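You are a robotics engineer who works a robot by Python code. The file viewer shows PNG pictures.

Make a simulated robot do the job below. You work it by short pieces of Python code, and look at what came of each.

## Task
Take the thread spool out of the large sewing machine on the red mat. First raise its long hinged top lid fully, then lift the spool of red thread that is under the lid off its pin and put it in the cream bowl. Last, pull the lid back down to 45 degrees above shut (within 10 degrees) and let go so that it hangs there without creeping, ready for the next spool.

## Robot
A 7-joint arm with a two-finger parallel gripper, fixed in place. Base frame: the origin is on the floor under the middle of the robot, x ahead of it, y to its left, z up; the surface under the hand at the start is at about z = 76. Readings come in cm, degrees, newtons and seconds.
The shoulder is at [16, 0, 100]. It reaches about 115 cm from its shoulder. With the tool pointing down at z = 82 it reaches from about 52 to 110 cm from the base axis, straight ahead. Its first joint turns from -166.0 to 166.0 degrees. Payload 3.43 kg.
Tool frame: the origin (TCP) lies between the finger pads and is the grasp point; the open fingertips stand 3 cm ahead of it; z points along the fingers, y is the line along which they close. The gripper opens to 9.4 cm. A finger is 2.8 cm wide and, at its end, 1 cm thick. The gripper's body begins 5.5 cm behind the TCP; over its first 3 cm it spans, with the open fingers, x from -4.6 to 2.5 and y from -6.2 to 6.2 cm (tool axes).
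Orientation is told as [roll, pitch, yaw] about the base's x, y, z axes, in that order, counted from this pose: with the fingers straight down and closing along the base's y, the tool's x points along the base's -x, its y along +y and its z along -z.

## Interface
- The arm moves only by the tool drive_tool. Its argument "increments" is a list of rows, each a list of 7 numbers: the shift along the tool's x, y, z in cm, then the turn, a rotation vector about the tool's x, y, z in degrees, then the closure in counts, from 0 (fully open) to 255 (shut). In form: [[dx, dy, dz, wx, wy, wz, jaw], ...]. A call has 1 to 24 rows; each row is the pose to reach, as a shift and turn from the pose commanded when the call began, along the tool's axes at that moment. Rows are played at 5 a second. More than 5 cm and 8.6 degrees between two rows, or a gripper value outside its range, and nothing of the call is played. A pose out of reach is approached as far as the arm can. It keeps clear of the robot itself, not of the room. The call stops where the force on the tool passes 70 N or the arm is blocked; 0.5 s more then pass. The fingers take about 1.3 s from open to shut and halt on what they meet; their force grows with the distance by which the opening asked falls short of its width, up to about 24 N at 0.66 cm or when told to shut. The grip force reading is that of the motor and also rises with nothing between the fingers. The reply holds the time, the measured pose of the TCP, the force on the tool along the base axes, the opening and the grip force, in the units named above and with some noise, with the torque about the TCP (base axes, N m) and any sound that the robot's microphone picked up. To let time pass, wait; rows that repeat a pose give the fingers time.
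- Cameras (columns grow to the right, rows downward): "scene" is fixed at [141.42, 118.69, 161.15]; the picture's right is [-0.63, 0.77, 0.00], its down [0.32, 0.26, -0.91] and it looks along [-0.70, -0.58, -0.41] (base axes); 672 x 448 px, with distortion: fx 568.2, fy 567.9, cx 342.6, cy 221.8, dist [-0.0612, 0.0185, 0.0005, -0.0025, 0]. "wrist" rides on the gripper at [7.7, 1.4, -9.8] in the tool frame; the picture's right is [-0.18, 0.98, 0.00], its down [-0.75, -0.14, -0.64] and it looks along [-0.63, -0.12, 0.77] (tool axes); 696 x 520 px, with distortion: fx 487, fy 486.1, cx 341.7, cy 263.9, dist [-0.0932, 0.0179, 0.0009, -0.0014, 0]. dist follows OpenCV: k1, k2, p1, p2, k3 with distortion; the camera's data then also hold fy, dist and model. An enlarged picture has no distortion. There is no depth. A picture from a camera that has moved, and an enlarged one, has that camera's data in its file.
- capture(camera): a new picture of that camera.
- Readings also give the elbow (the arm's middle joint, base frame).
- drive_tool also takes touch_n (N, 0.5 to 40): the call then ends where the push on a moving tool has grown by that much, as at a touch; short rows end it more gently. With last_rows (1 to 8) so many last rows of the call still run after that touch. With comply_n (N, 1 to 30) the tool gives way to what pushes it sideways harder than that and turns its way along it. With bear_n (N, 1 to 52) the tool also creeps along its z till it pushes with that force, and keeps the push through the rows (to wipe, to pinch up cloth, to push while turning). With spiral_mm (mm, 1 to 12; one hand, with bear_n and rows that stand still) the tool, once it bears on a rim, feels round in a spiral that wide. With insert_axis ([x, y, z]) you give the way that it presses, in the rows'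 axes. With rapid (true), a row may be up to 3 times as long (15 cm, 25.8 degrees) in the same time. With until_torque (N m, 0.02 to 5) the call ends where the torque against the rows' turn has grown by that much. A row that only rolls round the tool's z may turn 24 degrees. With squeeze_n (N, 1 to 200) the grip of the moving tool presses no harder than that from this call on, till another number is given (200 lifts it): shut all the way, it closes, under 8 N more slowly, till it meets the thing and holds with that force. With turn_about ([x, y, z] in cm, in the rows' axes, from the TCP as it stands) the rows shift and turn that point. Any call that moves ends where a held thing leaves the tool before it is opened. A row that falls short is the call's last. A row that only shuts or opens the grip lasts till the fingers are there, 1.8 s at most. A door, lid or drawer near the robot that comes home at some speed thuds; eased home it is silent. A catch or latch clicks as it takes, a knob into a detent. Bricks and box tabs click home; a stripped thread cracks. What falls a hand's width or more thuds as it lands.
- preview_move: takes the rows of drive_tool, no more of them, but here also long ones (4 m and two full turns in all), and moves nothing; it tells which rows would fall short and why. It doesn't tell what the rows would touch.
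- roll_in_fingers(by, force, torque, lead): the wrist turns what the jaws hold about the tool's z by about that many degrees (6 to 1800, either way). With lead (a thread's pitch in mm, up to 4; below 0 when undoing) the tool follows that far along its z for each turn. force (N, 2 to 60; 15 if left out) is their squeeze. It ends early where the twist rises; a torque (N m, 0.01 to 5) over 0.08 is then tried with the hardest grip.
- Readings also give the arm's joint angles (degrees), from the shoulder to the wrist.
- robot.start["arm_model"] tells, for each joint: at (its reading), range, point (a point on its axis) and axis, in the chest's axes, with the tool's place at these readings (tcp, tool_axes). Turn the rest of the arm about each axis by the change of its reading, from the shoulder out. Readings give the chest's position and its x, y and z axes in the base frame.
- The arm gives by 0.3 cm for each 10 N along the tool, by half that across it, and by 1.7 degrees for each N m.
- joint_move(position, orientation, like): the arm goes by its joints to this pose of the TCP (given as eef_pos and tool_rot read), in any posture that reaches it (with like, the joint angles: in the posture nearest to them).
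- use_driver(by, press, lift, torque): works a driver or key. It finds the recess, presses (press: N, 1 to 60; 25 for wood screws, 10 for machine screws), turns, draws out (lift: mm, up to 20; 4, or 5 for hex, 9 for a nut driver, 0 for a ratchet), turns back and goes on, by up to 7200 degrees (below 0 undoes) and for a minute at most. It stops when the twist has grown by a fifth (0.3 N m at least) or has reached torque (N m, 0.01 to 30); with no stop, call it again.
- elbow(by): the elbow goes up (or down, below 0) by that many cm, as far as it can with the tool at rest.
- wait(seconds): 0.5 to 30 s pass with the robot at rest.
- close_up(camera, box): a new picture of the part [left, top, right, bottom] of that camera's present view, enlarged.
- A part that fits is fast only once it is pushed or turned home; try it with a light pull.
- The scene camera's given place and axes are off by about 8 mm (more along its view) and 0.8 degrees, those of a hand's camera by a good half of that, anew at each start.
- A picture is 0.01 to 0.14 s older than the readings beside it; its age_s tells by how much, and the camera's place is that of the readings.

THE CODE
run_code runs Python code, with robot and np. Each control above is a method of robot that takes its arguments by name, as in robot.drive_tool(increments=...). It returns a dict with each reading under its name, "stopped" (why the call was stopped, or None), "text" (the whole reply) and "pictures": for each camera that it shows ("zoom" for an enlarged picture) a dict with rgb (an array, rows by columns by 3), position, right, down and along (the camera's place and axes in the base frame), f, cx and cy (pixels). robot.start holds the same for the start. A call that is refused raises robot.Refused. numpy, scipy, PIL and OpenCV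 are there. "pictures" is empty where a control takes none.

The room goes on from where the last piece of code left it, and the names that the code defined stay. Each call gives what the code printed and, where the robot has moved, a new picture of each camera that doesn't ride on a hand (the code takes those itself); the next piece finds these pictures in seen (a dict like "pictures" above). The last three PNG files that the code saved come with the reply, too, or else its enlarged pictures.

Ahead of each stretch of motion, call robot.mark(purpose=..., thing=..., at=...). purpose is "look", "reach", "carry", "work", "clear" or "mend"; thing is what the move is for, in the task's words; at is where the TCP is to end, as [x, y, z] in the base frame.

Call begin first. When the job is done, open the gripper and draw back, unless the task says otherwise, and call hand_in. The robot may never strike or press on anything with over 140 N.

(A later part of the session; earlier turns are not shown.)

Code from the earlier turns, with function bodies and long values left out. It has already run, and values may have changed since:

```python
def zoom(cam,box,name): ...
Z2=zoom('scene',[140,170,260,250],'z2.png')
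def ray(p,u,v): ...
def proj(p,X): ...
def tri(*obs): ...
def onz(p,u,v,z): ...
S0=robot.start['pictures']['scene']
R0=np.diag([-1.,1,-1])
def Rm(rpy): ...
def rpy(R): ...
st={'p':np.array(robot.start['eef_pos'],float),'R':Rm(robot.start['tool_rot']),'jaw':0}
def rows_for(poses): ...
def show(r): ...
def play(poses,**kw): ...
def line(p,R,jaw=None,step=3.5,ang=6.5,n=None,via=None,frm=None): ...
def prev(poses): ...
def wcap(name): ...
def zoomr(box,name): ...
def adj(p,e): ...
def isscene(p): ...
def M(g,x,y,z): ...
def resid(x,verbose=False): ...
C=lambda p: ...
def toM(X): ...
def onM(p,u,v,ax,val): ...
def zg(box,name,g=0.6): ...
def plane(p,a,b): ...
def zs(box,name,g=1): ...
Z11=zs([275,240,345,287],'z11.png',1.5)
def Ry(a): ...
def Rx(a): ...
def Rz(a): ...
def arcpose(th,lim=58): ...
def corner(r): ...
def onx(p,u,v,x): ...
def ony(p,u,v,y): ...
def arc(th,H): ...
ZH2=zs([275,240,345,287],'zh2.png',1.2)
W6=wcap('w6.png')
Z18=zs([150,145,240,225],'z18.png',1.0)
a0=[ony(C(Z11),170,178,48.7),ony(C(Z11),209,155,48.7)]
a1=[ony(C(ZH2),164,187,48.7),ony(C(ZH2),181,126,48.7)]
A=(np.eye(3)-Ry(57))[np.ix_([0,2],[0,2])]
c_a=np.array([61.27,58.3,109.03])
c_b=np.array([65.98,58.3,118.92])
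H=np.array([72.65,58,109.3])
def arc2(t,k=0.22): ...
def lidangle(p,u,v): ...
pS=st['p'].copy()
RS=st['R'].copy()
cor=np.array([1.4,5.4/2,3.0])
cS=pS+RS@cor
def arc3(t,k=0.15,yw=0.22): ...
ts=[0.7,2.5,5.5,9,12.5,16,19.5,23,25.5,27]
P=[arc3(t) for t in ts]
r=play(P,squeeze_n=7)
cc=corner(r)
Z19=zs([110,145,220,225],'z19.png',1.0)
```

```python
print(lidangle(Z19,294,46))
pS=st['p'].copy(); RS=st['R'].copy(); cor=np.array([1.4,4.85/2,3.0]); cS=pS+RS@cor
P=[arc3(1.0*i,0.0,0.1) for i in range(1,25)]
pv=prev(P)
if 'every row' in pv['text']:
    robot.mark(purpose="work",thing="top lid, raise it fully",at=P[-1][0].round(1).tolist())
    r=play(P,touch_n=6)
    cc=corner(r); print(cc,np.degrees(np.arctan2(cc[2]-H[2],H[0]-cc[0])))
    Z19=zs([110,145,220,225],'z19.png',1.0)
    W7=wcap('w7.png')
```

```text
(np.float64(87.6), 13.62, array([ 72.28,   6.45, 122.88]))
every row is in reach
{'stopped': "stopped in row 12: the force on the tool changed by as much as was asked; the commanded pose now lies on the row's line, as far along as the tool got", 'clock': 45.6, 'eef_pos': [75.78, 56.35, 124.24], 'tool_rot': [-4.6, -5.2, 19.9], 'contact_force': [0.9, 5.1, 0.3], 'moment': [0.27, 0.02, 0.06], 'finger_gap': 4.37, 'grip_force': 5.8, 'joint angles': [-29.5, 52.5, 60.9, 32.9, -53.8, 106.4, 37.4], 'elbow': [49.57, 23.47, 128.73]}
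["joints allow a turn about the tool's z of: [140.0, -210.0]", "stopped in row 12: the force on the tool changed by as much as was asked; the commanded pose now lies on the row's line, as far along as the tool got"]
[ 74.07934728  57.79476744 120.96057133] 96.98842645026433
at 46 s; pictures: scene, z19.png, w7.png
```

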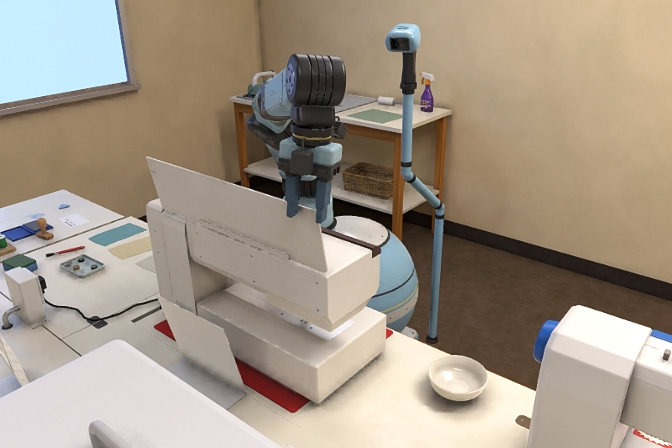

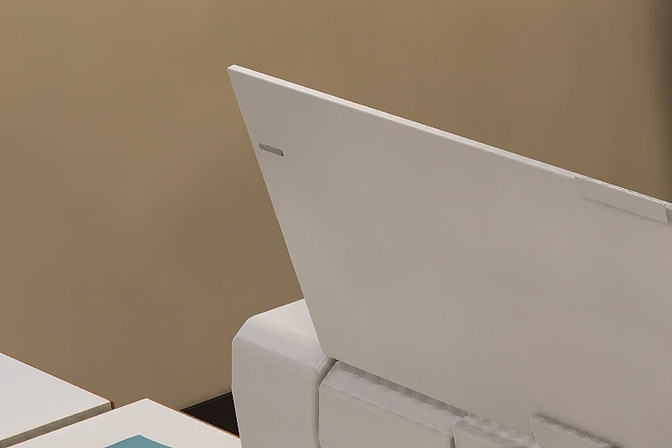

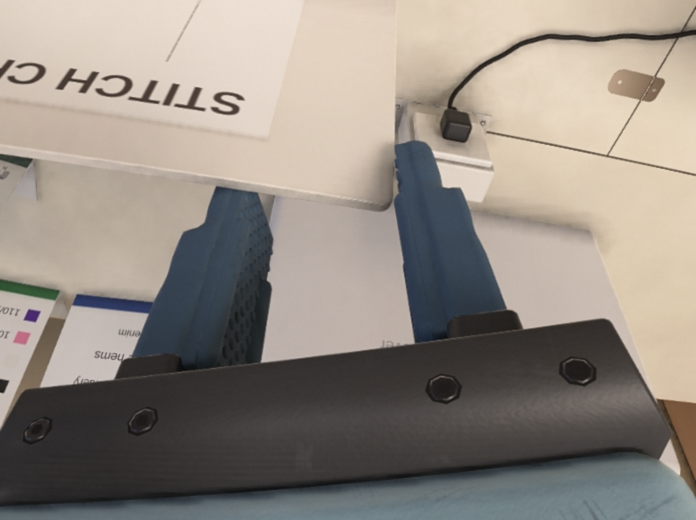

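```python
print(lidangle(Z19,227,68))
WP=zg([330,110,490,230],'wp.png',0.9)
Z20=zs([275,185,350,235],'z20.png',0.9)
ZH3=zs([275,240,345,287],'zh3.png',1.2)
```

```text
(np.float64(100.9), 13.73, array([ 75.44,   6.45, 122.75]))
at 49 s; pictures: wp.png, z20.png, zh3.png
```

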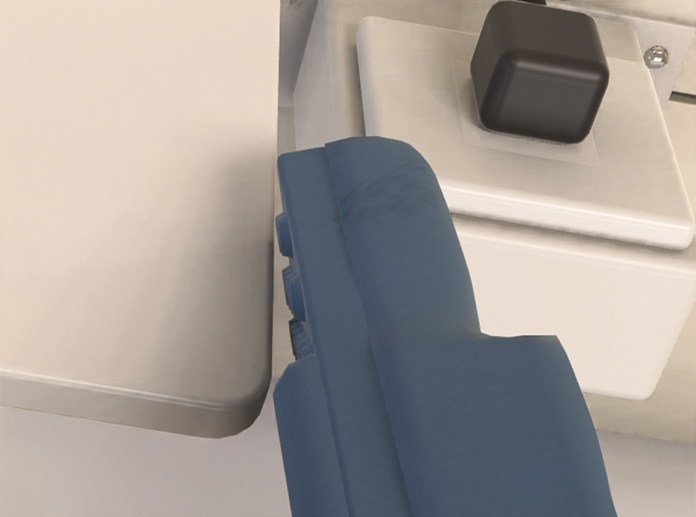

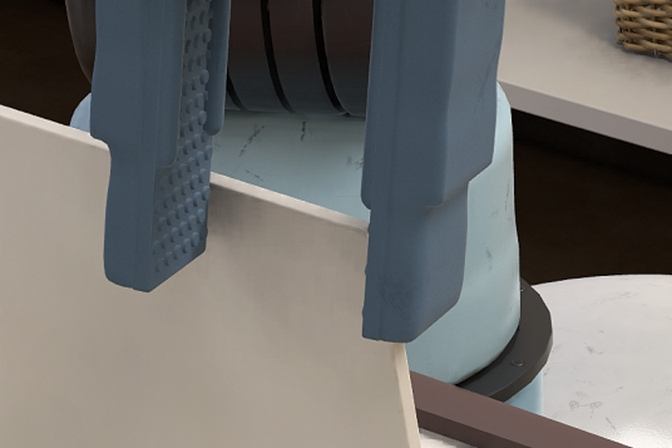

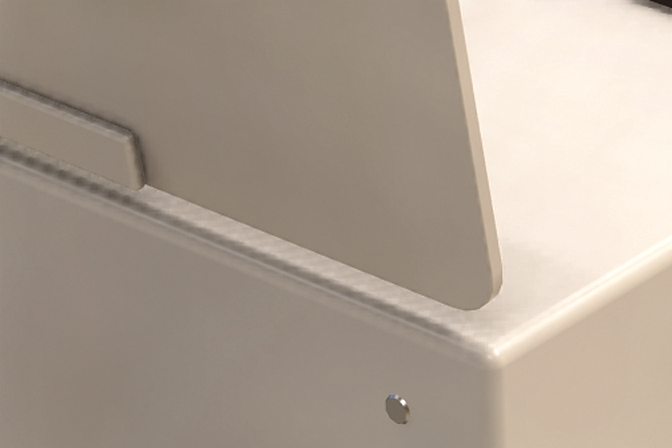

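```python
def lidcorner(name='z19.png',box=[110,145,220,225]):
    return zs(box,name,1.0)
pS=st['p'].copy(); RS=st['R'].copy(); cor=np.array([1.4,4.37/2,3.0]); cS=pS+RS@cor
P=[arc3(t,0.0,0.1) for t in (0.6,1.4,2.2,3.0)]
robot.mark(purpose="work",thing="top lid, raise it fully",at=P[-1][0].round(1).tolist())
r=play(P)
cc=corner(r); print(cc,np.degrees(np.arctan2(cc[2]-H[2],H[0]-cc[0])))
Z19=lidcorner()
WP=zg([330,110,490,230],'wp.png',0.9)
```

```text
{'stopped': None, 'clock': 49.9, 'eef_pos': [76.29, 56.41, 124.22], 'tool_rot': [-4.6, -5.2, 19.9], 'contact_force': [-1.1, 9.8, 0.4], 'moment': [0.37, 0.13, 0.02], 'finger_gap': 4.31, 'grip_force': 7.1, 'joint angles': [-30.1, 53.0, 60.4, 31.2, -54.0, 106.7, 36.5], 'elbow': [49.73, 23.74, 128.33]}
["joints allow a turn about the tool's z of: [140.0, -210.0]"]
[ 74.59932074  57.82657544 120.9429674 ] 99.5045772737919
at 50 s; pictures: scene, z19.png, wp.png
```

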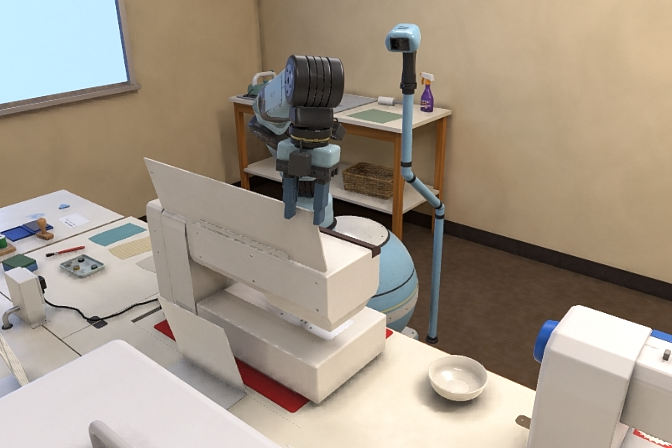

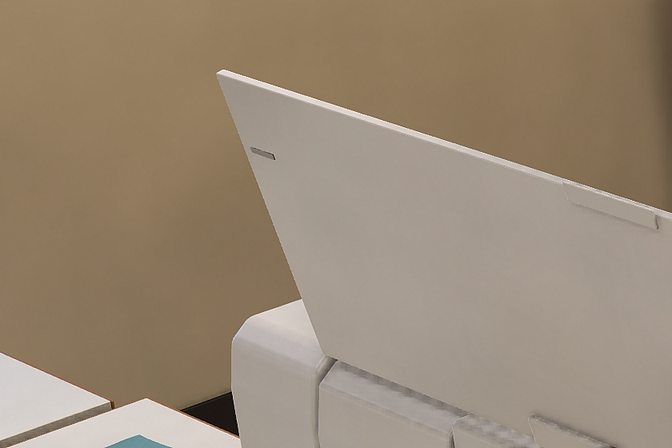

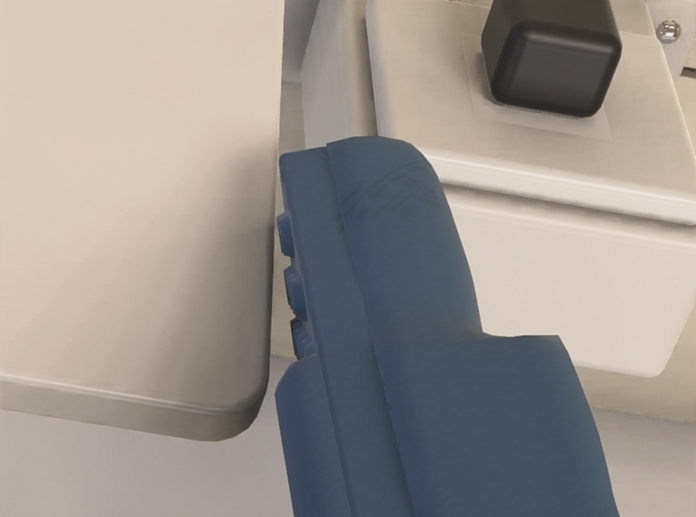

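```python
pS=st['p'].copy(); RS=st['R'].copy(); cor=np.array([1.4,4.3/2,3.0]); cS=pS+RS@cor
P=[arc3(1.0*i,0.0,0.35) for i in range(1,15)]
pv=prev(P)
if 'every row' in pv['text']:
    robot.mark(purpose="work",thing="top lid, raise it fully",at=P[-1][0].round(1).tolist())
    r=play(P,touch_n=7)
    cc=corner(r); print(cc,np.degrees(np.arctan2(cc[2]-H[2],H[0]-cc[0])))
    Z19=lidcorner()
    WP=zg([330,110,490,230],'wp.png',0.9)
```

```text
every row is in reach
{'stopped': "stopped in row 7: the force on the tool changed by as much as was asked; the commanded pose now lies on the row's line, as far along as the tool got", 'clock': 54.5, 'eef_pos': [77.15, 56.59, 123.96], 'tool_rot': [-3.7, -4.8, 21.8], 'contact_force': [-3.7, 9.0, 1.4], 'moment': [0.3, 0.18, -0.06], 'finger_gap': 3.72, 'grip_force': 5.4, 'joint angles': [-31.8, 54.5, 59.7, 26.6, -54.3, 107.6, 32.4], 'elbow': [49.42, 24.98, 127.36]}
["joints allow a turn about the tool's z of: [140.0, -200.0]", "stopped in row 7: the force on the tool changed by as much as was asked; the commanded pose now lies on the row's line, as far along as the tool got"]
[ 75.4791908   57.71230182 120.73999453] 103.89093085271891
at 55 s; pictures: scene, z19.png, wp.png
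```

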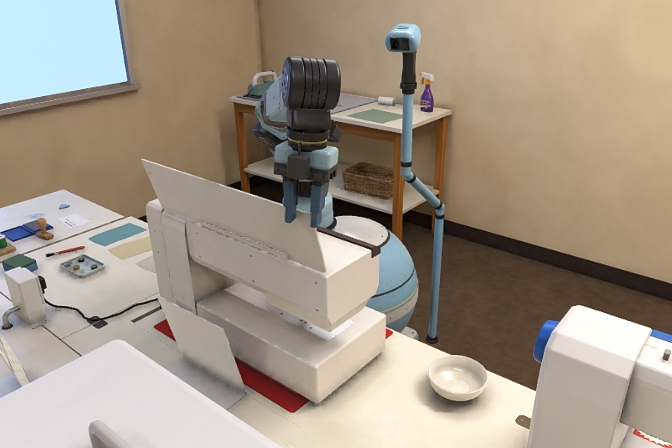

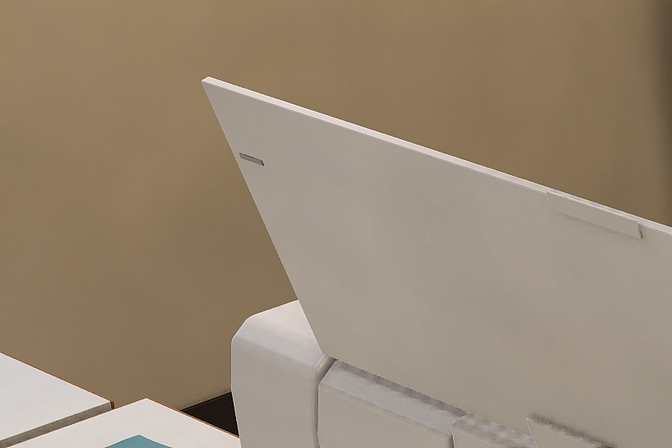

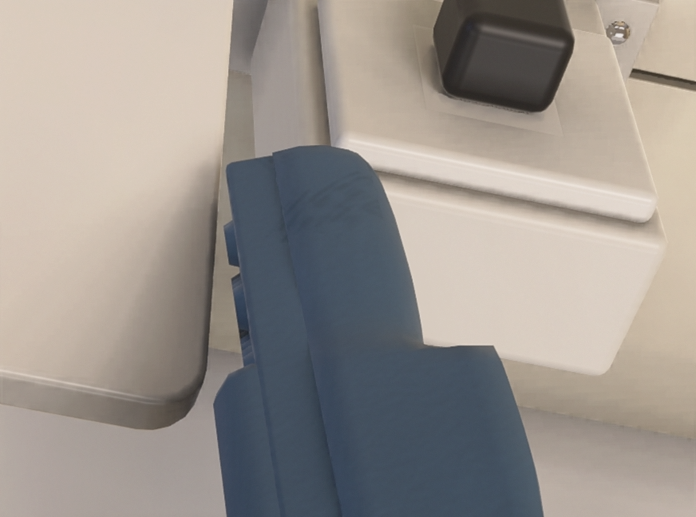

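```python
def lidangle(p,u,v,y=5.95,h=(72.85,109.27)):
    b=ony(C(p),u,v,y); return round(float(np.degrees(np.arctan2(b[2]-h[1],h[0]-b[0]))),1),round(float(np.hypot(b[0]-h[0],b[2]-h[1])),2),b
print(lidangle(Z19,201,81))
pS=st['p'].copy(); RS=st['R'].copy(); cor=np.array([1.4,3.72/2,3.0]); cS=pS+RS@cor
P=[arc3(t,0.0,0.0) for t in (0.4,0.8,1.2)]
robot.mark(purpose="work",thing="top lid, press it to its stop",at=P[-1][0].round(1).tolist())
r=play(P)
cc=corner(r); print(cc,np.degrees(np.arctan2(cc[2]-H[2],H[0]-cc[0])))
Z19=lidcorner()
W8=wcap('w8.png')
```

```text
(105.1, 13.55, array([ 76.38,   5.95, 122.35]))
{'stopped': None, 'clock': 55.9, 'eef_pos': [77.26, 56.72, 123.97], 'tool_rot': [-3.7, -4.8, 21.9], 'contact_force': [-4.2, 8.9, 0.6], 'moment': [0.32, 0.13, -0.07], 'finger_gap': 3.52, 'grip_force': 5.0, 'joint angles': [-31.7, 54.5, 59.7, 26.9, -54.2, 107.2, 32.6], 'elbow': [49.51, 24.94, 127.25]}
["joints allow a turn about the tool's z of: [140.0, -200.0]"]
[ 75.62395457  57.74659236 120.75642512] 104.55212197549444
at 56 s; pictures: scene, z19.png, w8.png
```

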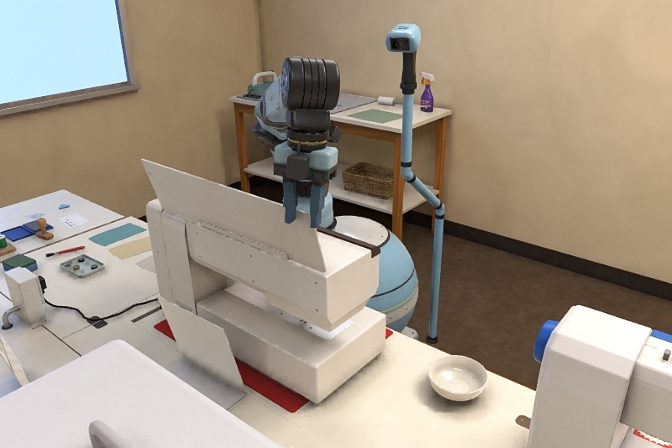

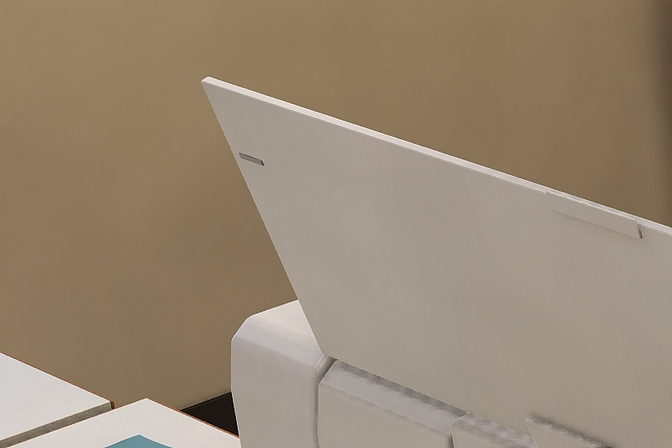

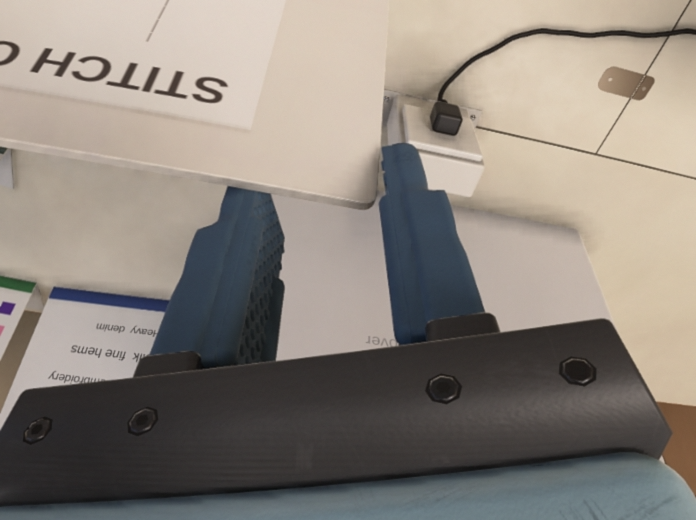

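```python
print('well corner',onz(C(W6),45,85,108.8),onz(C(W6),18,0,108.8))
p0=st['p'].copy(); R1=st['R'].copy()
A=[(p0+[0.1,0,0.0],R1,120),(p0+[0.15,0.05,0.1],R1,110),(p0+[0.25,0.1,0.4],R1,100),(p0+[0.45,0,1.2],Rx(2)@R1,90),(p0+[0.6,-0.2,2.3],Rx(5)@R1,80)]
B=line([62,33,123],Rm([0,0,0]),jaw=0,via=[p0+[0,-2,6],[66,44,132]],frm=A[-1],n=14)
for p,R,j in A+B:
    g=9.4*(1-j/255); pts=np.array([p+R@np.array([a*1.4,b*(g/2+0.5),3]) for a in(-1,1) for b in (-1,1)])
    print(p.round(1),j,'tip x',pts[:,0].min().round(1),pts[:,0].max().round(1),'zmin',pts[:,2].min().round(1))
pv=prev(A+B)
```

```text
well corner [ 70.85  39.25 108.8 ] [ 66.35  39.79 108.8 ]
[ 77.5  56.6 123.9] 120 tip x 75.4 80.2 zmin 120.6
[ 77.5  56.6 124. ] 110 tip x 75.4 80.3 zmin 120.7
[ 77.6  56.7 124.3] 100 tip x 75.4 80.5 zmin 121.0
[ 77.8  56.6 125.1] 90 tip x 75.6 80.7 zmin 121.9
[ 78.   56.4 126.2] 80 tip x 75.6 81.0 zmin 123.0
[ 77.9  56.2 126.6] 79 tip x 75.5 80.8 zmin 123.4
[ 77.3  55.3 127.5] 75 tip x 75.0 80.2 zmin 124.3
[ 76.   53.7 128.4] 69 tip x 73.7 78.8 zmin 125.2
[ 74.2  51.7 129.1] 62 tip x 71.9 76.9 zmin 125.9
[ 72.4  49.5 129.4] 55 tip x 70.2 75.0 zmin 126.2
[ 70.6  47.3 129.3] 47 tip x 68.5 73.1 zmin 126.2
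[ 68.9  45.1 129. ] 40 tip x 66.9 71.3 zmin 125.9
[ 67.3  42.9 128.5] 33 tip x 65.4 69.5 zmin 125.3
[ 65.8  40.6 127.6] 25 tip x 64.0 67.9 zmin 124.5
[ 64.5  38.4 126.6] 18 tip x 62.8 66.4 zmin 123.5
[ 63.3  36.1 125.3] 11 tip x 61.7 65.0 zmin 122.2
[ 62.5  34.4 124.1] 5 tip x 61.0 64.1 zmin 121.1
[ 62.1  33.3 123.3] 1 tip x 60.7 63.6 zmin 120.3
[ 62.  33. 123.] 0 tip x 60.6 63.4 zmin 120.0
every row is in reach
at 59 s; pictures: scene
```

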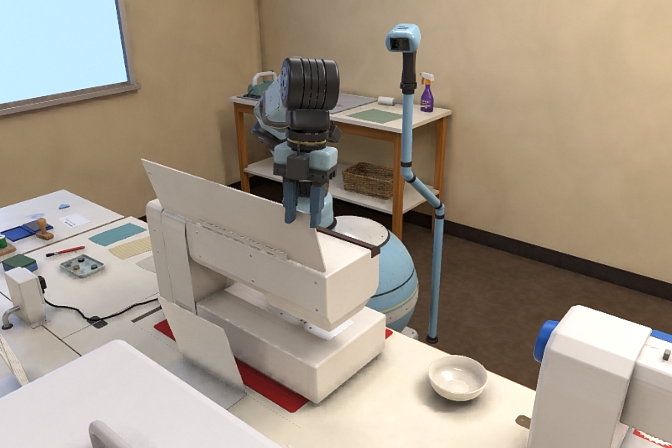

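```python
A=[(p0,R1,115),(p0+[0.2,0.1,0.4],R1,100),(p0+[0.45,0,1.3],Rx(2)@R1,90),(p0+[0.6,-0.2,2.5],Rx(5)@R1,80)]
B=line([62,29,123],Rm([0,0,0]),jaw=0,via=[p0+[0,-2,6],[66,42,131]],frm=A[-1],n=14)[1:]
robot.mark(purpose="reach",thing="spool of red thread",at=[62,29,123])
r=play(A+B)
W9=wcap('w9.png')
Z19=lidcorner()
```

```text
{'stopped': None, 'clock': 63.9, 'eef_pos': [62.17, 28.77, 122.98], 'tool_rot': [-0.4, -0.2, -0.1], 'contact_force': [0.1, 0.1, 0.2], 'moment': [-0.03, 0.02, -0.01], 'finger_gap': 9.3, 'grip_force': 0.0, 'joint angles': [30.8, 22.4, 82.8, 95.5, -23.0, 82.3, 54.7], 'elbow': [35.04, -6.16, 145.81]}
["joints allow a turn about the tool's z of: [130.0, -260.0]"]
at 64 s; pictures: scene, w9.png, z19.png
```

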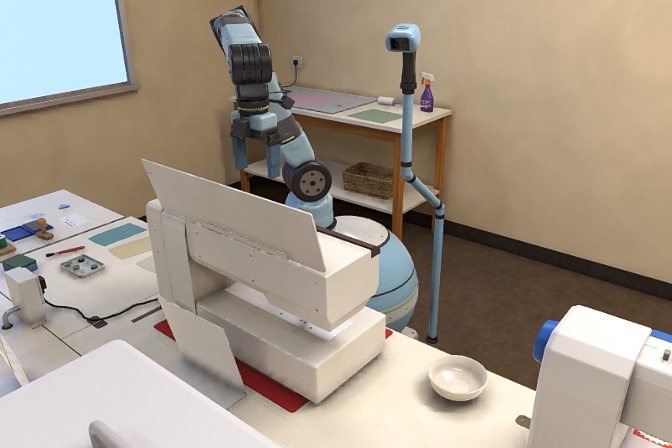

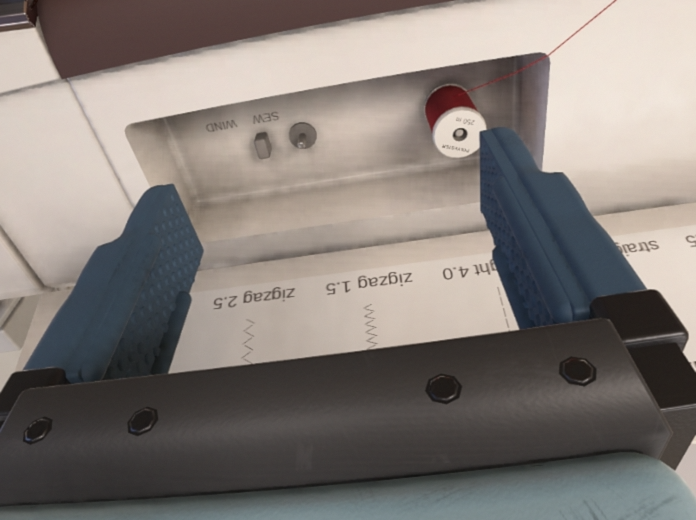

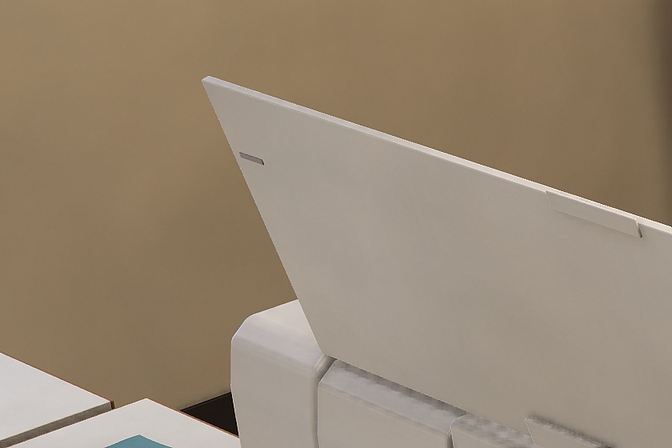

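```python
WQ=zg([390,45,570,180],'wq.png',0.9)
for z in (107.5,108,108.5): print(z,onz(C(W9),459.5,133,z))
print('well',[onz(C(W9),u,v,108.8) for u,v in [(550,52),(123,124),(544,170),(300,243)]])
```

```text
107.5 [ 66.83  34.93 107.5 ]
108 [ 66.59  34.84 108.  ]
108.5 [ 66.34  34.75 108.5 ]
well [array([ 62.52,  39.34, 108.8 ]), array([ 62.4 ,  16.88, 108.8 ]), array([ 69.27,  39.49, 108.8 ]), array([ 72.02,  24.49, 108.8 ])]
at 64 s; pictures: wq.png
```

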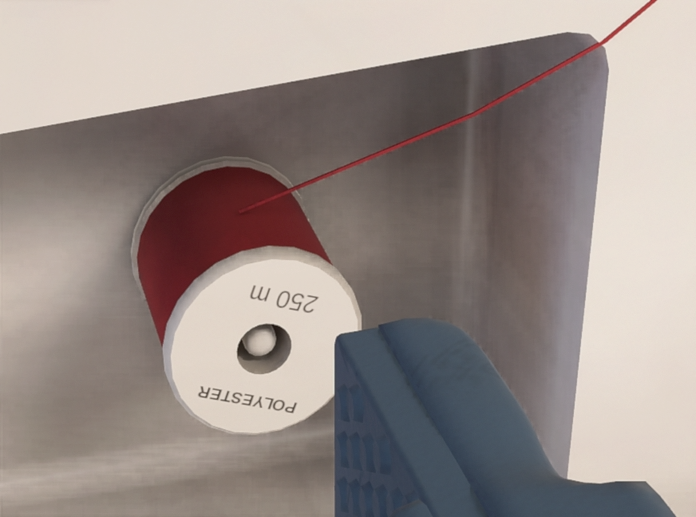

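```python
Rg=Rm([0,-10,0]); jg=round(255*(1-4.8/9.4))
st['p']=np.array(r['eef_pos'],float); st['R']=Rm(r['tool_rot'])
robot.mark(purpose="reach",thing="spool of red thread",at=[66.3,34.9,114])
r=play(line([66.3,34.9,114],Rg,jaw=jg,via=[[65.5,34.3,119.5]],n=8))
W10=wcap('w10.png')
u,v=proj(C(W10),[66.7,34.9,107])[0]
WR=zg([int(u-90),max(0,int(v-70)),int(u+90),max(0,int(v-70))+135],'wr.png',0.9)
```

```text
{'stopped': None, 'clock': 66.0, 'eef_pos': [66.34, 34.93, 114.28], 'tool_rot': [-0.4, -10.2, 0.1], 'contact_force': [1.2, 0.3, 0.6], 'moment': [0.03, -0.04, 0.0], 'finger_gap': 6.95, 'grip_force': 0.1, 'joint angles': [15.0, 27.4, 70.7, 98.9, -36.8, 69.0, 64.9], 'elbow': [40.54, -2.41, 143.77]}
["joints allow a turn about the tool's z of: [120.0, -260.0]"]
at 67 s; pictures: scene, w10.png, wr.png
```

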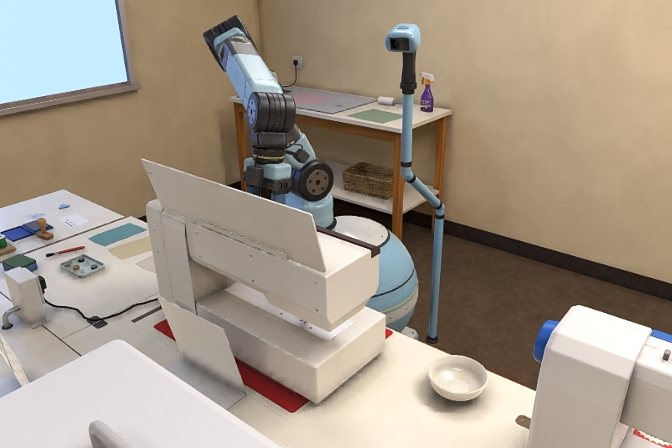

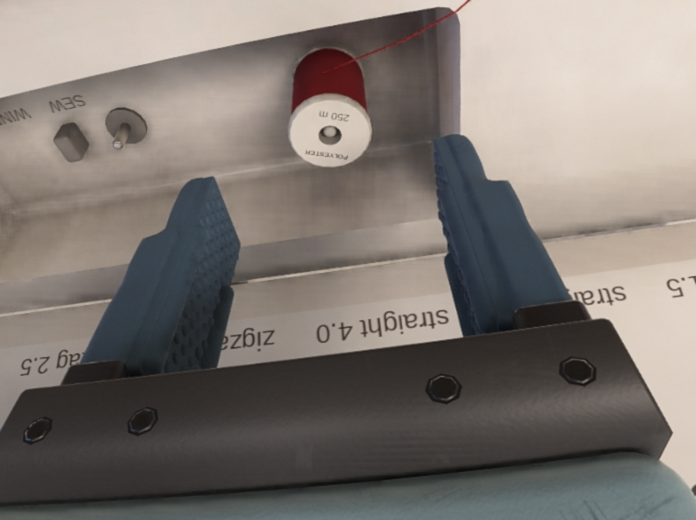

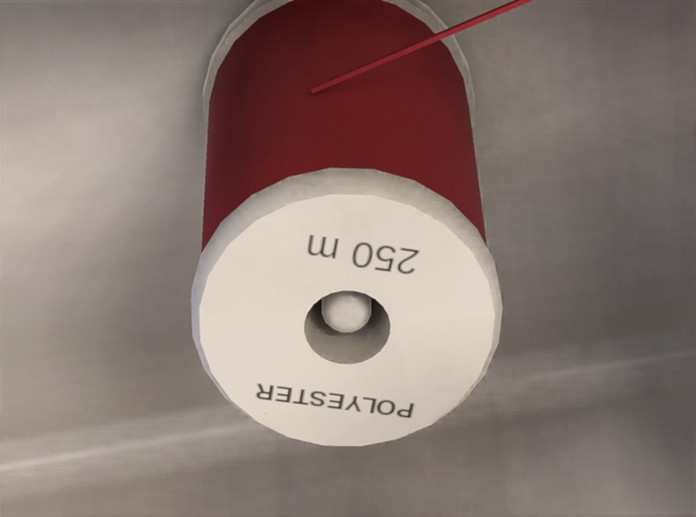

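```python
top,e=tri((C(WQ),264,349),(C(WR),347,327)); print('top',top,e)
print('pin',tri((C(WQ),259,341),(C(WR),346,312)))
print('dia',onz(C(WR),192,318,top[2]-.15),onz(C(WR),503,310,top[2]-.15))
print('foot front edge',onx(C(W10),325,46,top[0]-1.45))
print('well corner',tri((C(W9),550,52),(C(W10),457,6)))
print('winder base',tri((C(W9),303,135),(C(W10),127,126)))
ZB=zs([415,345,505,405],'zb.png',1.6)
```

```text
top [ 66.61  34.86 108.29] [0.07, 0.07]
pin (array([ 66.62,  34.84, 108.  ]), [0.09, 0.09])
dia [ 66.39  33.44 108.14] [ 66.89  36.36 108.14]
foot front edge [ 65.16  35.04 104.27]
well corner (array([ 62.42,  39.22, 109.18]), [0.03, 0.03])
winder base (array([ 67.14,  25.5 , 103.79]), [0.06, 0.06])
at 67 s; pictures: zb.png
```

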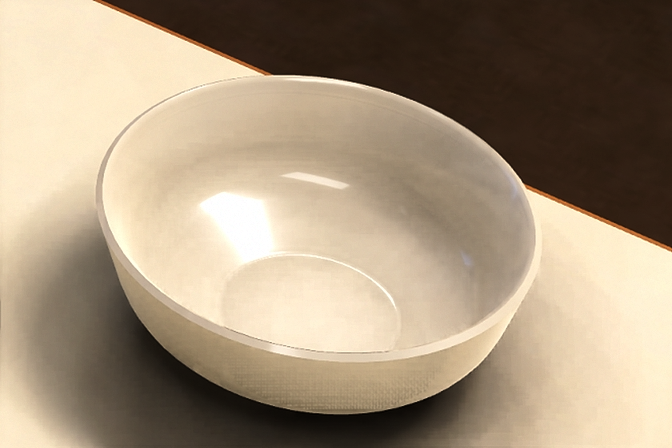

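```python
def circ(p,px,z):
    Q=np.array([onz(C(p),u,v,z)[:2] for u,v in px]); s=np.linalg.lstsq(np.c_[2*Q,np.ones(len(Q))],(Q**2).sum(1),rcond=None)[0]
    return s[:2].round(2),round(float(np.sqrt(s[2]+s[:2]@s[:2])),2)
rim=[(96,200),(130,124),(200,85),(290,75),(400,96),(490,148),(541,240),(500,318),(420,353),(340,362),(220,338),(130,273)]
bot=[(222,300),(250,262),(300,253),(360,271),(395,303),(397,338)]
for z in (80,80.5,81,81.5): print(z,circ(ZB,rim,z))
for z in (76.3,76.7,77): print(z,circ(ZB,bot,z))
jg=round(255*(1-4.5/9.4))
pg=np.array([66.35,34.87,108.8])
robot.mark(purpose="reach",thing="spool of red thread",at=pg.tolist())
P=[(p,R,jg) for p,R,j in line(pg,Rg,n=10)]
r=play(P,squeeze_n=14,touch_n=8)
if not r['stopped']:
    r=play([(pg,Rg,255)])
W11=wcap('w11.png')
```

```text
80 (array([50.03, 74.72]), 6.51)
80.5 (array([50.59, 75.  ]), 6.47)
81 (array([51.16, 75.26]), 6.43)
81.5 (array([51.72, 75.53]), 6.39)
76.3 (array([50.06, 74.85]), 2.65)
76.7 (array([50.49, 75.05]), 2.64)
77 (array([50.81, 75.2 ]), 2.63)
{'stopped': None, 'clock': 69.8, 'eef_pos': [66.28, 34.96, 109.02], 'tool_rot': [0.0, -10.1, 0.0], 'contact_force': [0.1, 0.2, -0.5], 'moment': [-0.02, 0.0, 0.01], 'finger_gap': 4.52, 'grip_force': 0.1, 'joint angles': [13.9, 29.8, 68.9, 103.4, -40.4, 63.9, 68.7], 'elbow': [42.29, -2.4, 142.52]}
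["joints allow a turn about the tool's z of: [120.0, -260.0]"]
{'stopped': None, 'clock': 71.0, 'eef_pos': [66.27, 34.91, 109.07], 'tool_rot': [0.0, -10.0, 0.0], 'contact_force': [-0.7, 1.4, 0.7], 'moment': [0.01, 0.01, -0.01], 'finger_gap': 2.71, 'grip_force': 12.8, 'joint angles': [13.9, 29.8, 68.9, 103.4, -40.2, 63.9, 68.5], 'elbow': [42.29, -2.4, 142.52]}
['mean force: [0.12, -0.4, 0.0]', "joints allow a turn about the tool's z of: [120.0, -260.0]"]
at 71 s; pictures: scene, w11.png
```

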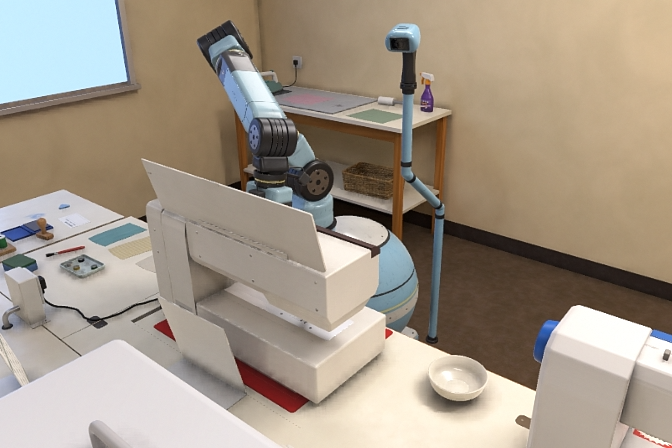

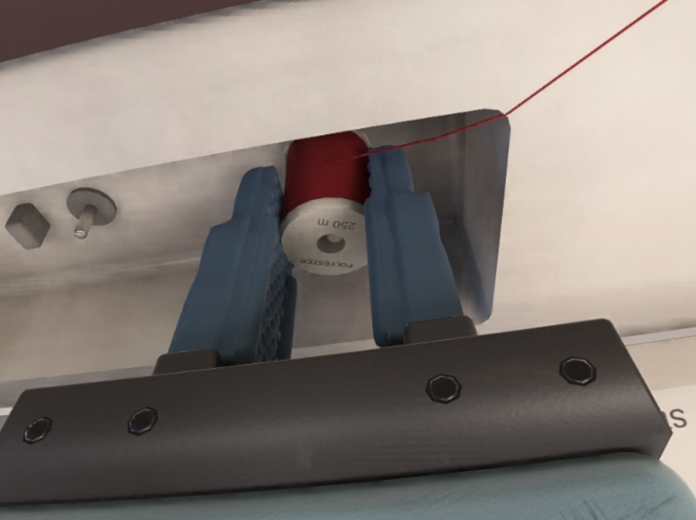

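```python
robot.mark(purpose="carry",thing="spool of red thread, lift it off its pin",at=(pg+[0,0,7.5]).tolist())
r=play(line(pg+[0,0,7.5],Rg,n=10))
W12=wcap('w12.png')
print('other machine',[onz(C(S0),535,355,z) for z in (95,100,105)],[onz(C(S0),527,447,z) for z in (76,85,90)])
P=line([49.8,75,90],Rg,via=[[62,38,121],[50,62,122],[49.8,75,112]],step=4.2)
print(len(P)); print(np.array([p for p,_,_ in P]).round(1)); pv=prev(P+[(np.array([50,75,81.5]),Rg,255)])
```

```text
{'stopped': None, 'clock': 73.3, 'eef_pos': [66.23, 35.11, 116.52], 'tool_rot': [0.0, -10.0, 0.0], 'contact_force': [0.2, -0.3, 0.4], 'moment': [-0.02, 0.01, -0.02], 'finger_gap': 2.7, 'grip_force': 12.7, 'joint angles': [15.7, 26.7, 71.9, 96.8, -35.6, 71.2, 63.8], 'elbow': [39.9, -2.36, 143.99]}
["joints allow a turn about the tool's z of: [120.0, -260.0]"]
other machine [array([53.43, 91.7 , 95.  ]), array([ 60.08,  93.72, 100.  ]), array([ 66.73,  95.74, 105.  ])] [array([56.74, 94.14, 76.  ]), array([65.7 , 96.71, 85.  ]), array([70.68, 98.13, 90.  ])]
20
[[ 66.1  35.1 116.6]
 [ 65.3  35.9 117.3]
 [ 64.   37.6 118.1]
 [ 62.3  40.2 118.7]
 [ 60.4  43.6 119.2]
 [ 58.7  47.1 119.2]
 [ 57.   50.7 118.9]
 [ 55.5  54.3 118.2]
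 [ 54.1  57.9 117.1]
 [ 52.9  61.3 115.6]
 [ 51.9  64.6 113.6]
 [ 51.1  67.5 111. ]
 [ 50.5  70.1 108. ]
 [ 50.2  72.  104.6]
 [ 49.9  73.5 101. ]
 [ 49.8  74.4  97.2]
 [ 49.8  74.8  94.1]
 [ 49.8  75.   91.8]
 [ 49.8  75.   90.5]
 [ 49.8  75.   90. ]]
every row is in reach
at 73 s; pictures: scene, w12.png
```

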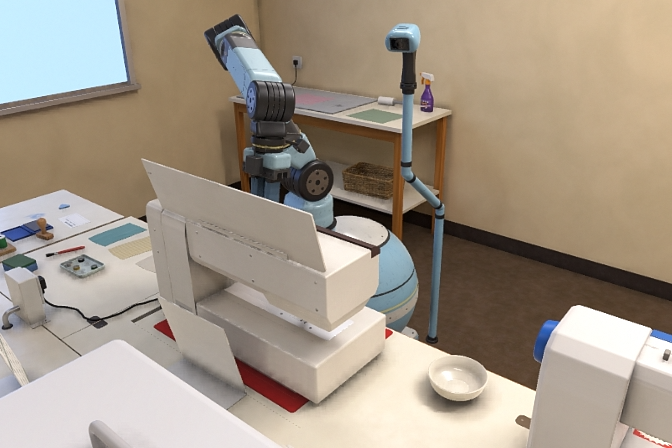

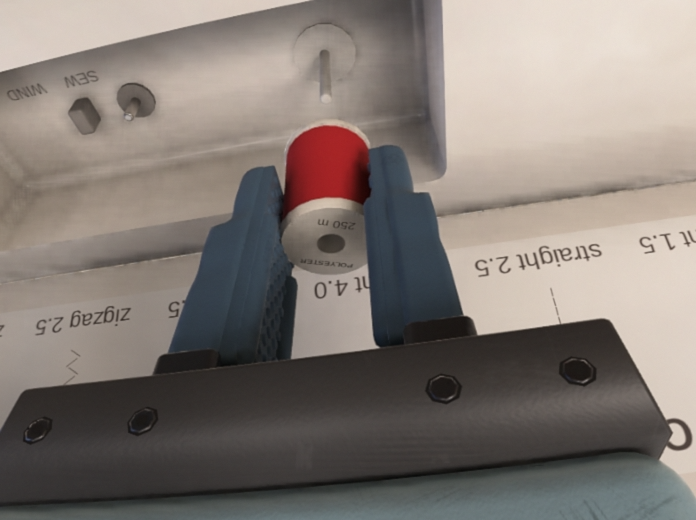

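```python
robot.mark(purpose="carry",thing="spool of red thread to the cream bowl",at=[49.9,75,89])
P=line([49.9,75,89],Rg,via=[[62,38,121],[50,62,122],[49.9,75,112]],step=4.0)
r=play(P)
W13=wcap('w13.png')
ZB1=zs([400,310,535,410],'zb1.png',1.2)
```

```text
{'stopped': None, 'clock': 77.8, 'eef_pos': [49.77, 74.92, 89.11], 'tool_rot': [0.0, -10.0, 0.0], 'contact_force': [0.7, 0.0, -0.3], 'moment': [0.01, -0.02, -0.03], 'finger_gap': 2.7, 'grip_force': 12.8, 'joint angles': [-43.0, 59.6, 49.9, 71.6, -56.0, 69.6, 98.2], 'elbow': [46.08, 32.81, 122.79]}
["joints allow a turn about the tool's z of: [130.0, -270.0]"]
at 78 s; pictures: scene, w13.png, zb1.png
```

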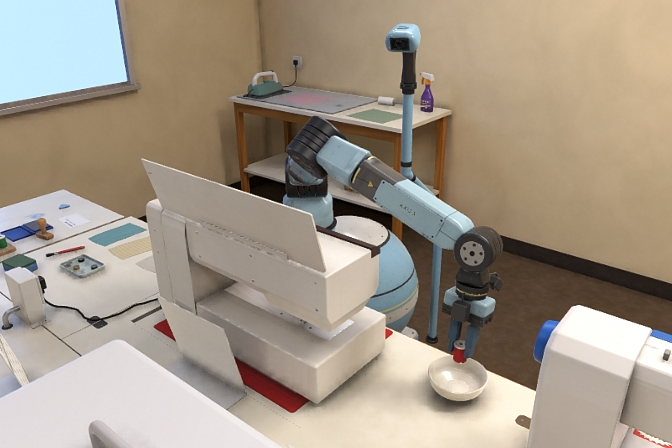

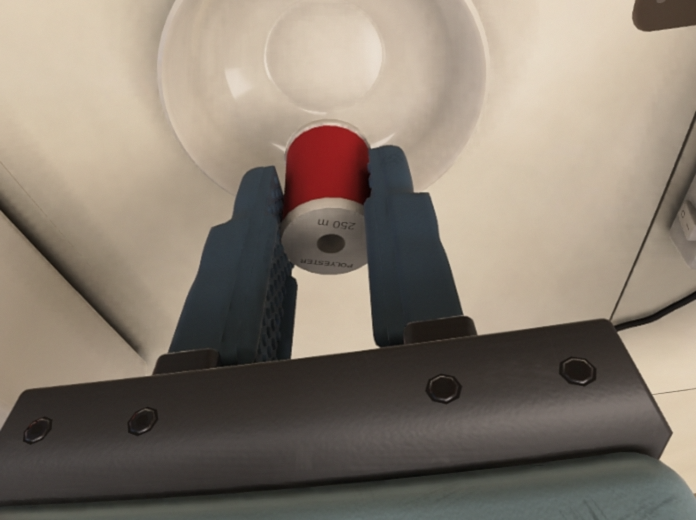

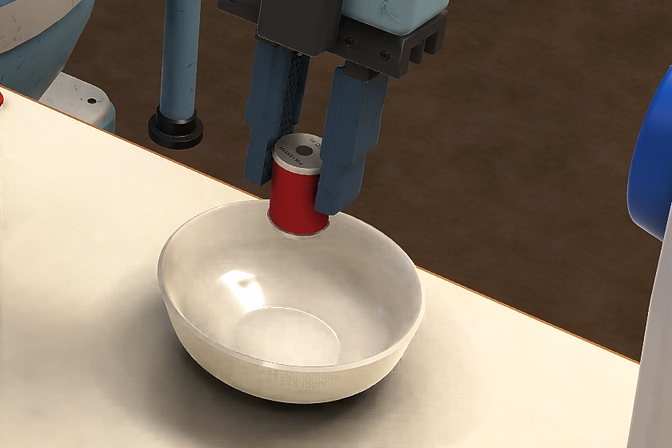

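```python
wb=[(266,55),(280,17),(325,2),(370,18),(384,55),(368,92),(325,111),(282,94)]
for z in (76,76.5,77): print(z,circ(W13,wb,z),circ(ZB,bot,z))
print('spool top',tri((C(W13),331,243),(C(ZB1),304,150)), 'expected',np.array(r['eef_pos'])+(top-[66.27,34.91,109.07]))
print('spool foot',onx(C(ZB1),298,220,50.15),onx(C(ZB1),304,150,50.15))
```

```text
76 (array([50.86, 74.76]), 2.75) (array([49.74, 74.69]), 2.66)
76.5 (array([50.62, 74.8 ]), 2.68) (array([50.27, 74.95]), 2.64)
77 (array([50.38, 74.84]), 2.62) (array([50.81, 75.2 ]), 2.63)
spool top (array([50.3 , 74.95, 88.25]), [0.06, 0.06]) expected [50.11 74.87 88.33]
spool foot [50.15 74.95 83.96] [50.15 74.94 88.11]
at 78 s; pictures: none, as the robot has not moved
```

```python
robot.mark(purpose="carry",thing="spool of red thread, set it in the cream bowl",at=[50.2,75.0,81.6])
P=[(np.array([49.9+0.3*min(1,(89-z)/4),75.0,z]),Rg,255) for z in (88.5,87.5,86,84.5,83.3,82.7,82.3,82.05,81.85,81.7,81.55,81.4,81.25,81.1,80.95)]
r=play(P,touch_n=2.5)
W14=wcap('w14.png')
ZB2=zs([400,310,535,410],'zb2.png',1.2)
```

```text
{'stopped': "stopped in row 14: the force on the tool changed by as much as was asked; the commanded pose now lies on the row's line, as far along as the tool got", 'clock': 82.4, 'eef_pos': [50.24, 74.96, 81.67], 'tool_rot': [0.0, -10.0, 0.0], 'contact_force': [-1.1, -0.1, 1.5], 'moment': [0.0, 0.01, -0.02], 'finger_gap': 2.7, 'grip_force': 13.7, 'joint angles': [-43.3, 64.2, 48.0, 72.6, -59.5, 65.1, 100.5], 'elbow': [47.25, 34.29, 119.08]}
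["joints allow a turn about the tool's z of: [130.0, -270.0]", "stopped in row 14: the force on the tool changed by as much as was asked; the commanded pose now lies on the row's line, as far along as the tool got"]
at 82 s; pictures: scene, w14.png, zb2.png
```

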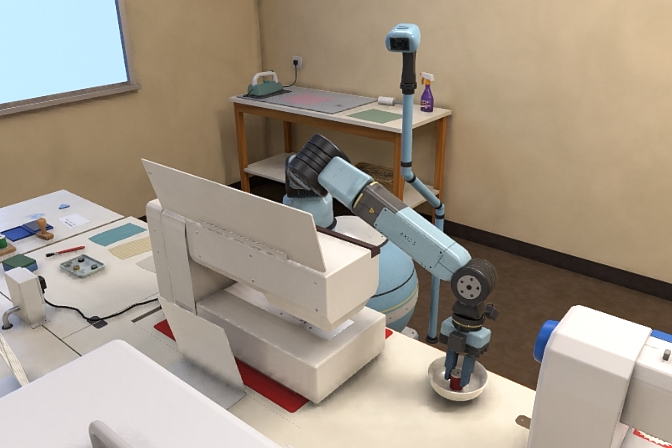

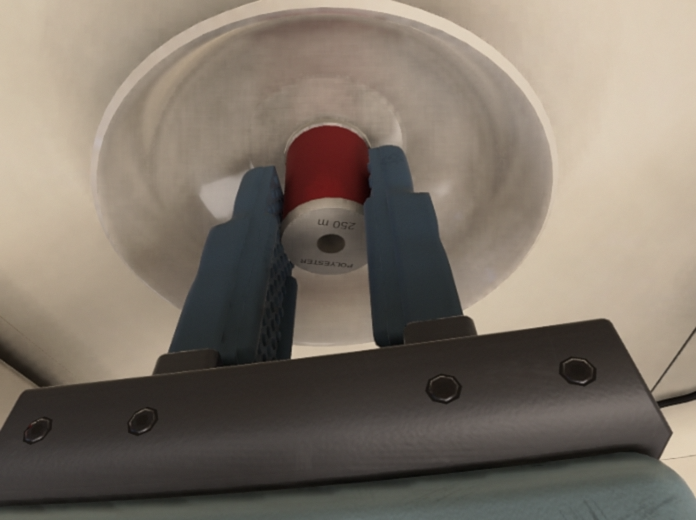

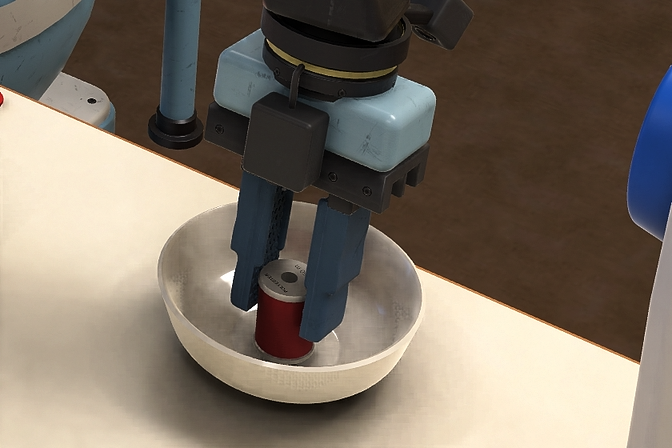

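```python
HL=np.array([72.75,38.0,109.3]); gp=2.4; jl=round(255*(1-gp/9.4))
U=lambda t:np.array([-np.cos(np.radians(t)),0,np.sin(np.radians(t))]); N=lambda t:np.array([np.sin(np.radians(t)),0,np.cos(np.radians(t))])
def lidpose(th,rad=11.6,off=0.0):
    ph=53+(th-45)*(100-53)/60
    T=HL+rad*U(th)+(off+max(0,1.95*np.tan(np.radians(th-ph))))*N(th)
    return (T+3*U(ph)-gp/2*N(ph),Ry(ph-90)@Rz(90)@R0,jl)
p0=st['p'].copy(); jo=round(255*(1-4.4/9.4))
A=[(p0,Rg,jo)]+[(p0+[0,0,d],Rg,jo) for d in (0.8,2.6,5.4)]
pre=lidpose(105,15.6,0.8)
B=line(pre[0],pre[1],jaw=jl,via=[[50,75,115],[52,60,137],[76,40,134]],frm=A[-1],n=24)
print(pre[0],rpy(pre[1])); print(np.array([p for p,_,_ in B]).round(1))
print(max(np.linalg.norm(a[0]-b[0]) for a,b in zip(B[:-1],B[1:])))
pv=prev(B[1::2]+[lidpose(t) for t in (105,90,75,60,45)]+[lidpose(45,22)])
```

```text
[ 77.06428274  38.         127.28003345] [10.  0. 90.]
[[ 50.2  75.   87.5]
 [ 50.2  74.9  88.6]
 [ 50.2  74.9  90.5]
 [ 50.2  74.7  93.2]
 [ 50.3  74.3  96.6]
 [ 50.5  73.6 100.5]
 [ 50.8  72.7 104.5]
 [ 51.2  71.4 108.3]
 [ 51.9  69.9 112. ]
 [ 52.7  68.2 115.5]
 [ 53.8  66.1 118.8]
 [ 55.2  63.8 121.8]
 [ 56.8  61.3 124.5]
 [ 58.8  58.6 126.8]
 [ 60.9  55.7 128.7]
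 [ 63.3  52.8 130.1]
 [ 65.9  49.8 131. ]
 [ 68.6  46.8 131.4]
 [ 71.3  43.9 131.3]
 [ 73.7  41.5 130.6]
 [ 75.5  39.8 129.6]
 [ 76.5  38.6 128.5]
 [ 77.   38.1 127.6]
 [ 77.1  38.  127.3]]
4.039504554684824
every row is in reach
at 82 s; pictures: scene
```

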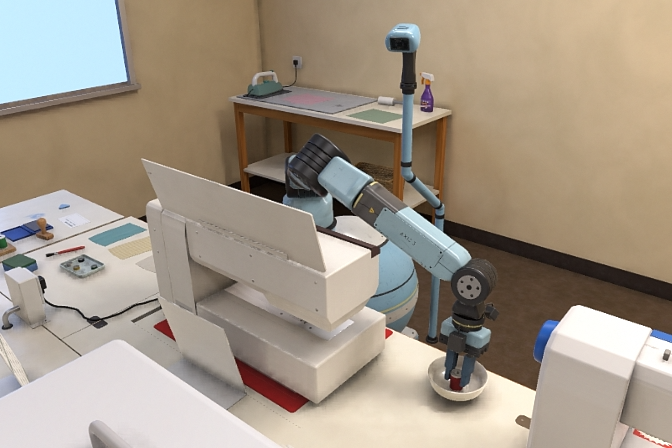

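```python
robot.mark(purpose="clear",thing="spool of red thread",at=p0.round(1).tolist())
r=play([(p0,Rg,jo)])
if r['finger_gap']>3.8:
    robot.mark(purpose="reach",thing="top edge of the lid",at=pre[0].round(1).tolist())
    r=play(line(pre[0],pre[1],jaw=jl,via=[[50.2,75,116],[52,60,138],[76,40,134]],n=24))
W15=wcap('w15.png')
Z21=zs([200,130,320,210],'z21.png',1.0)
```

```text
{'stopped': None, 'clock': 83.1, 'eef_pos': [50.12, 75.02, 81.72], 'tool_rot': [0.0, -10.0, 0.0], 'contact_force': [-0.1, 0.2, -0.1], 'moment': [0.02, 0.0, -0.03], 'finger_gap': 4.43, 'grip_force': 0.1, 'joint angles': [-43.4, 64.2, 48.0, 72.5, -59.5, 65.1, 100.5], 'elbow': [47.24, 34.09, 119.12]}
['mean force: [0.51, -0.3, 0.59]', "joints allow a turn about the tool's z of: [130.0, -270.0]"]
{'stopped': None, 'clock': 88.9, 'eef_pos': [76.71, 38.14, 127.56], 'tool_rot': [9.9, 0.0, 90.0], 'contact_force': [-0.7, 0.2, 0.2], 'moment': [-0.02, -0.02, -0.01], 'finger_gap': 2.53, 'grip_force': 0.0, 'joint angles': [-3.7, 46.7, 72.6, 50.4, -37.6, 111.3, -33.8], 'elbow': [52.79, 6.89, 133.15]}
["joints allow a turn about the tool's z of: [220.0, -140.0]"]
at 89 s; pictures: scene, w15.png, z21.png
```

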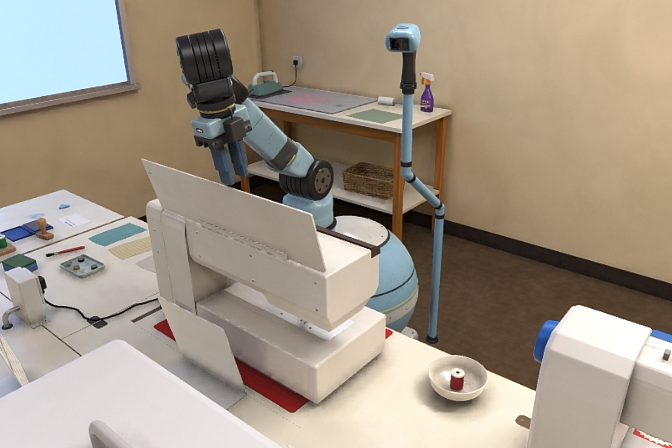

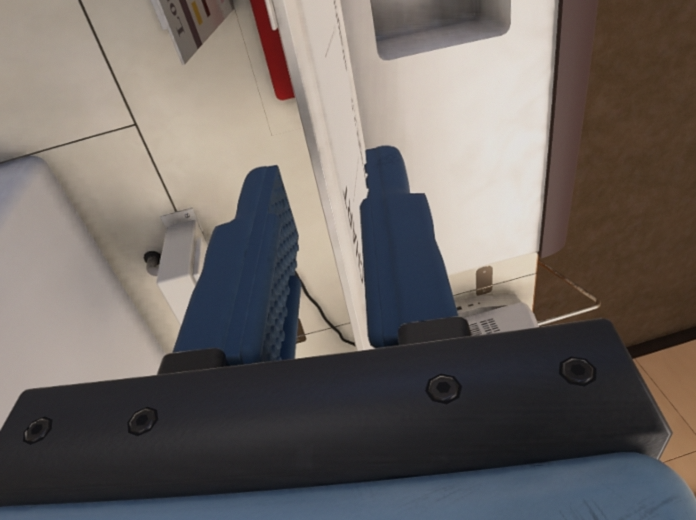

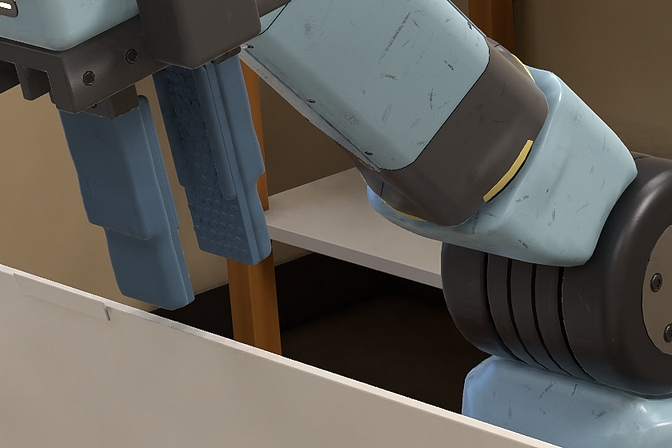

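```python
print(onz(C(W15),313,170,122.38),onz(C(W15),328,170,122.5), HL+13.55*U(105))
st['p']=np.array(r['eef_pos'],float); st['R']=Rm(r['tool_rot'])
P=[lidpose(105,15.0,0.75),lidpose(105,13.8,0.75),lidpose(105,12.5,0.7),lidpose(105,11.7,0.4)]
ths=[104,101,97,92.5,88,83.5,79,74.5,70,65.5,61.5,58,55,52.5,50.3,48.5,47.2,46.4,46]
P+=[lidpose(t) for t in ths]
robot.mark(purpose="work",thing="top lid, pull it down to 45 degrees",at=P[-1][0].round(1).tolist())
r=play(P)
W16=wcap('w16.png')
Z22=zs([150,145,260,225],'z22.png',1.0)
```

```text
[ 76.41  38.32 122.38] [ 75.9   38.41 122.5 ] [ 76.25699806  38.         122.38829495]
{'stopped': None, 'clock': 93.9, 'eef_pos': [62.01, 38.01, 119.15], 'tool_rot': [-36.2, 0.0, 90.1], 'contact_force': [0.1, 1.1, 0.4], 'moment': [0.0, 0.02, 0.02], 'finger_gap': 2.54, 'grip_force': 0.3, 'joint angles': [19.0, 17.4, 80.4, 108.2, -57.2, 60.5, -5.8], 'elbow': [32.04, -1.04, 147.13]}
["joints allow a turn about the tool's z of: [190.0, -170.0]"]
at 94 s; pictures: scene, w16.png, z22.png
```

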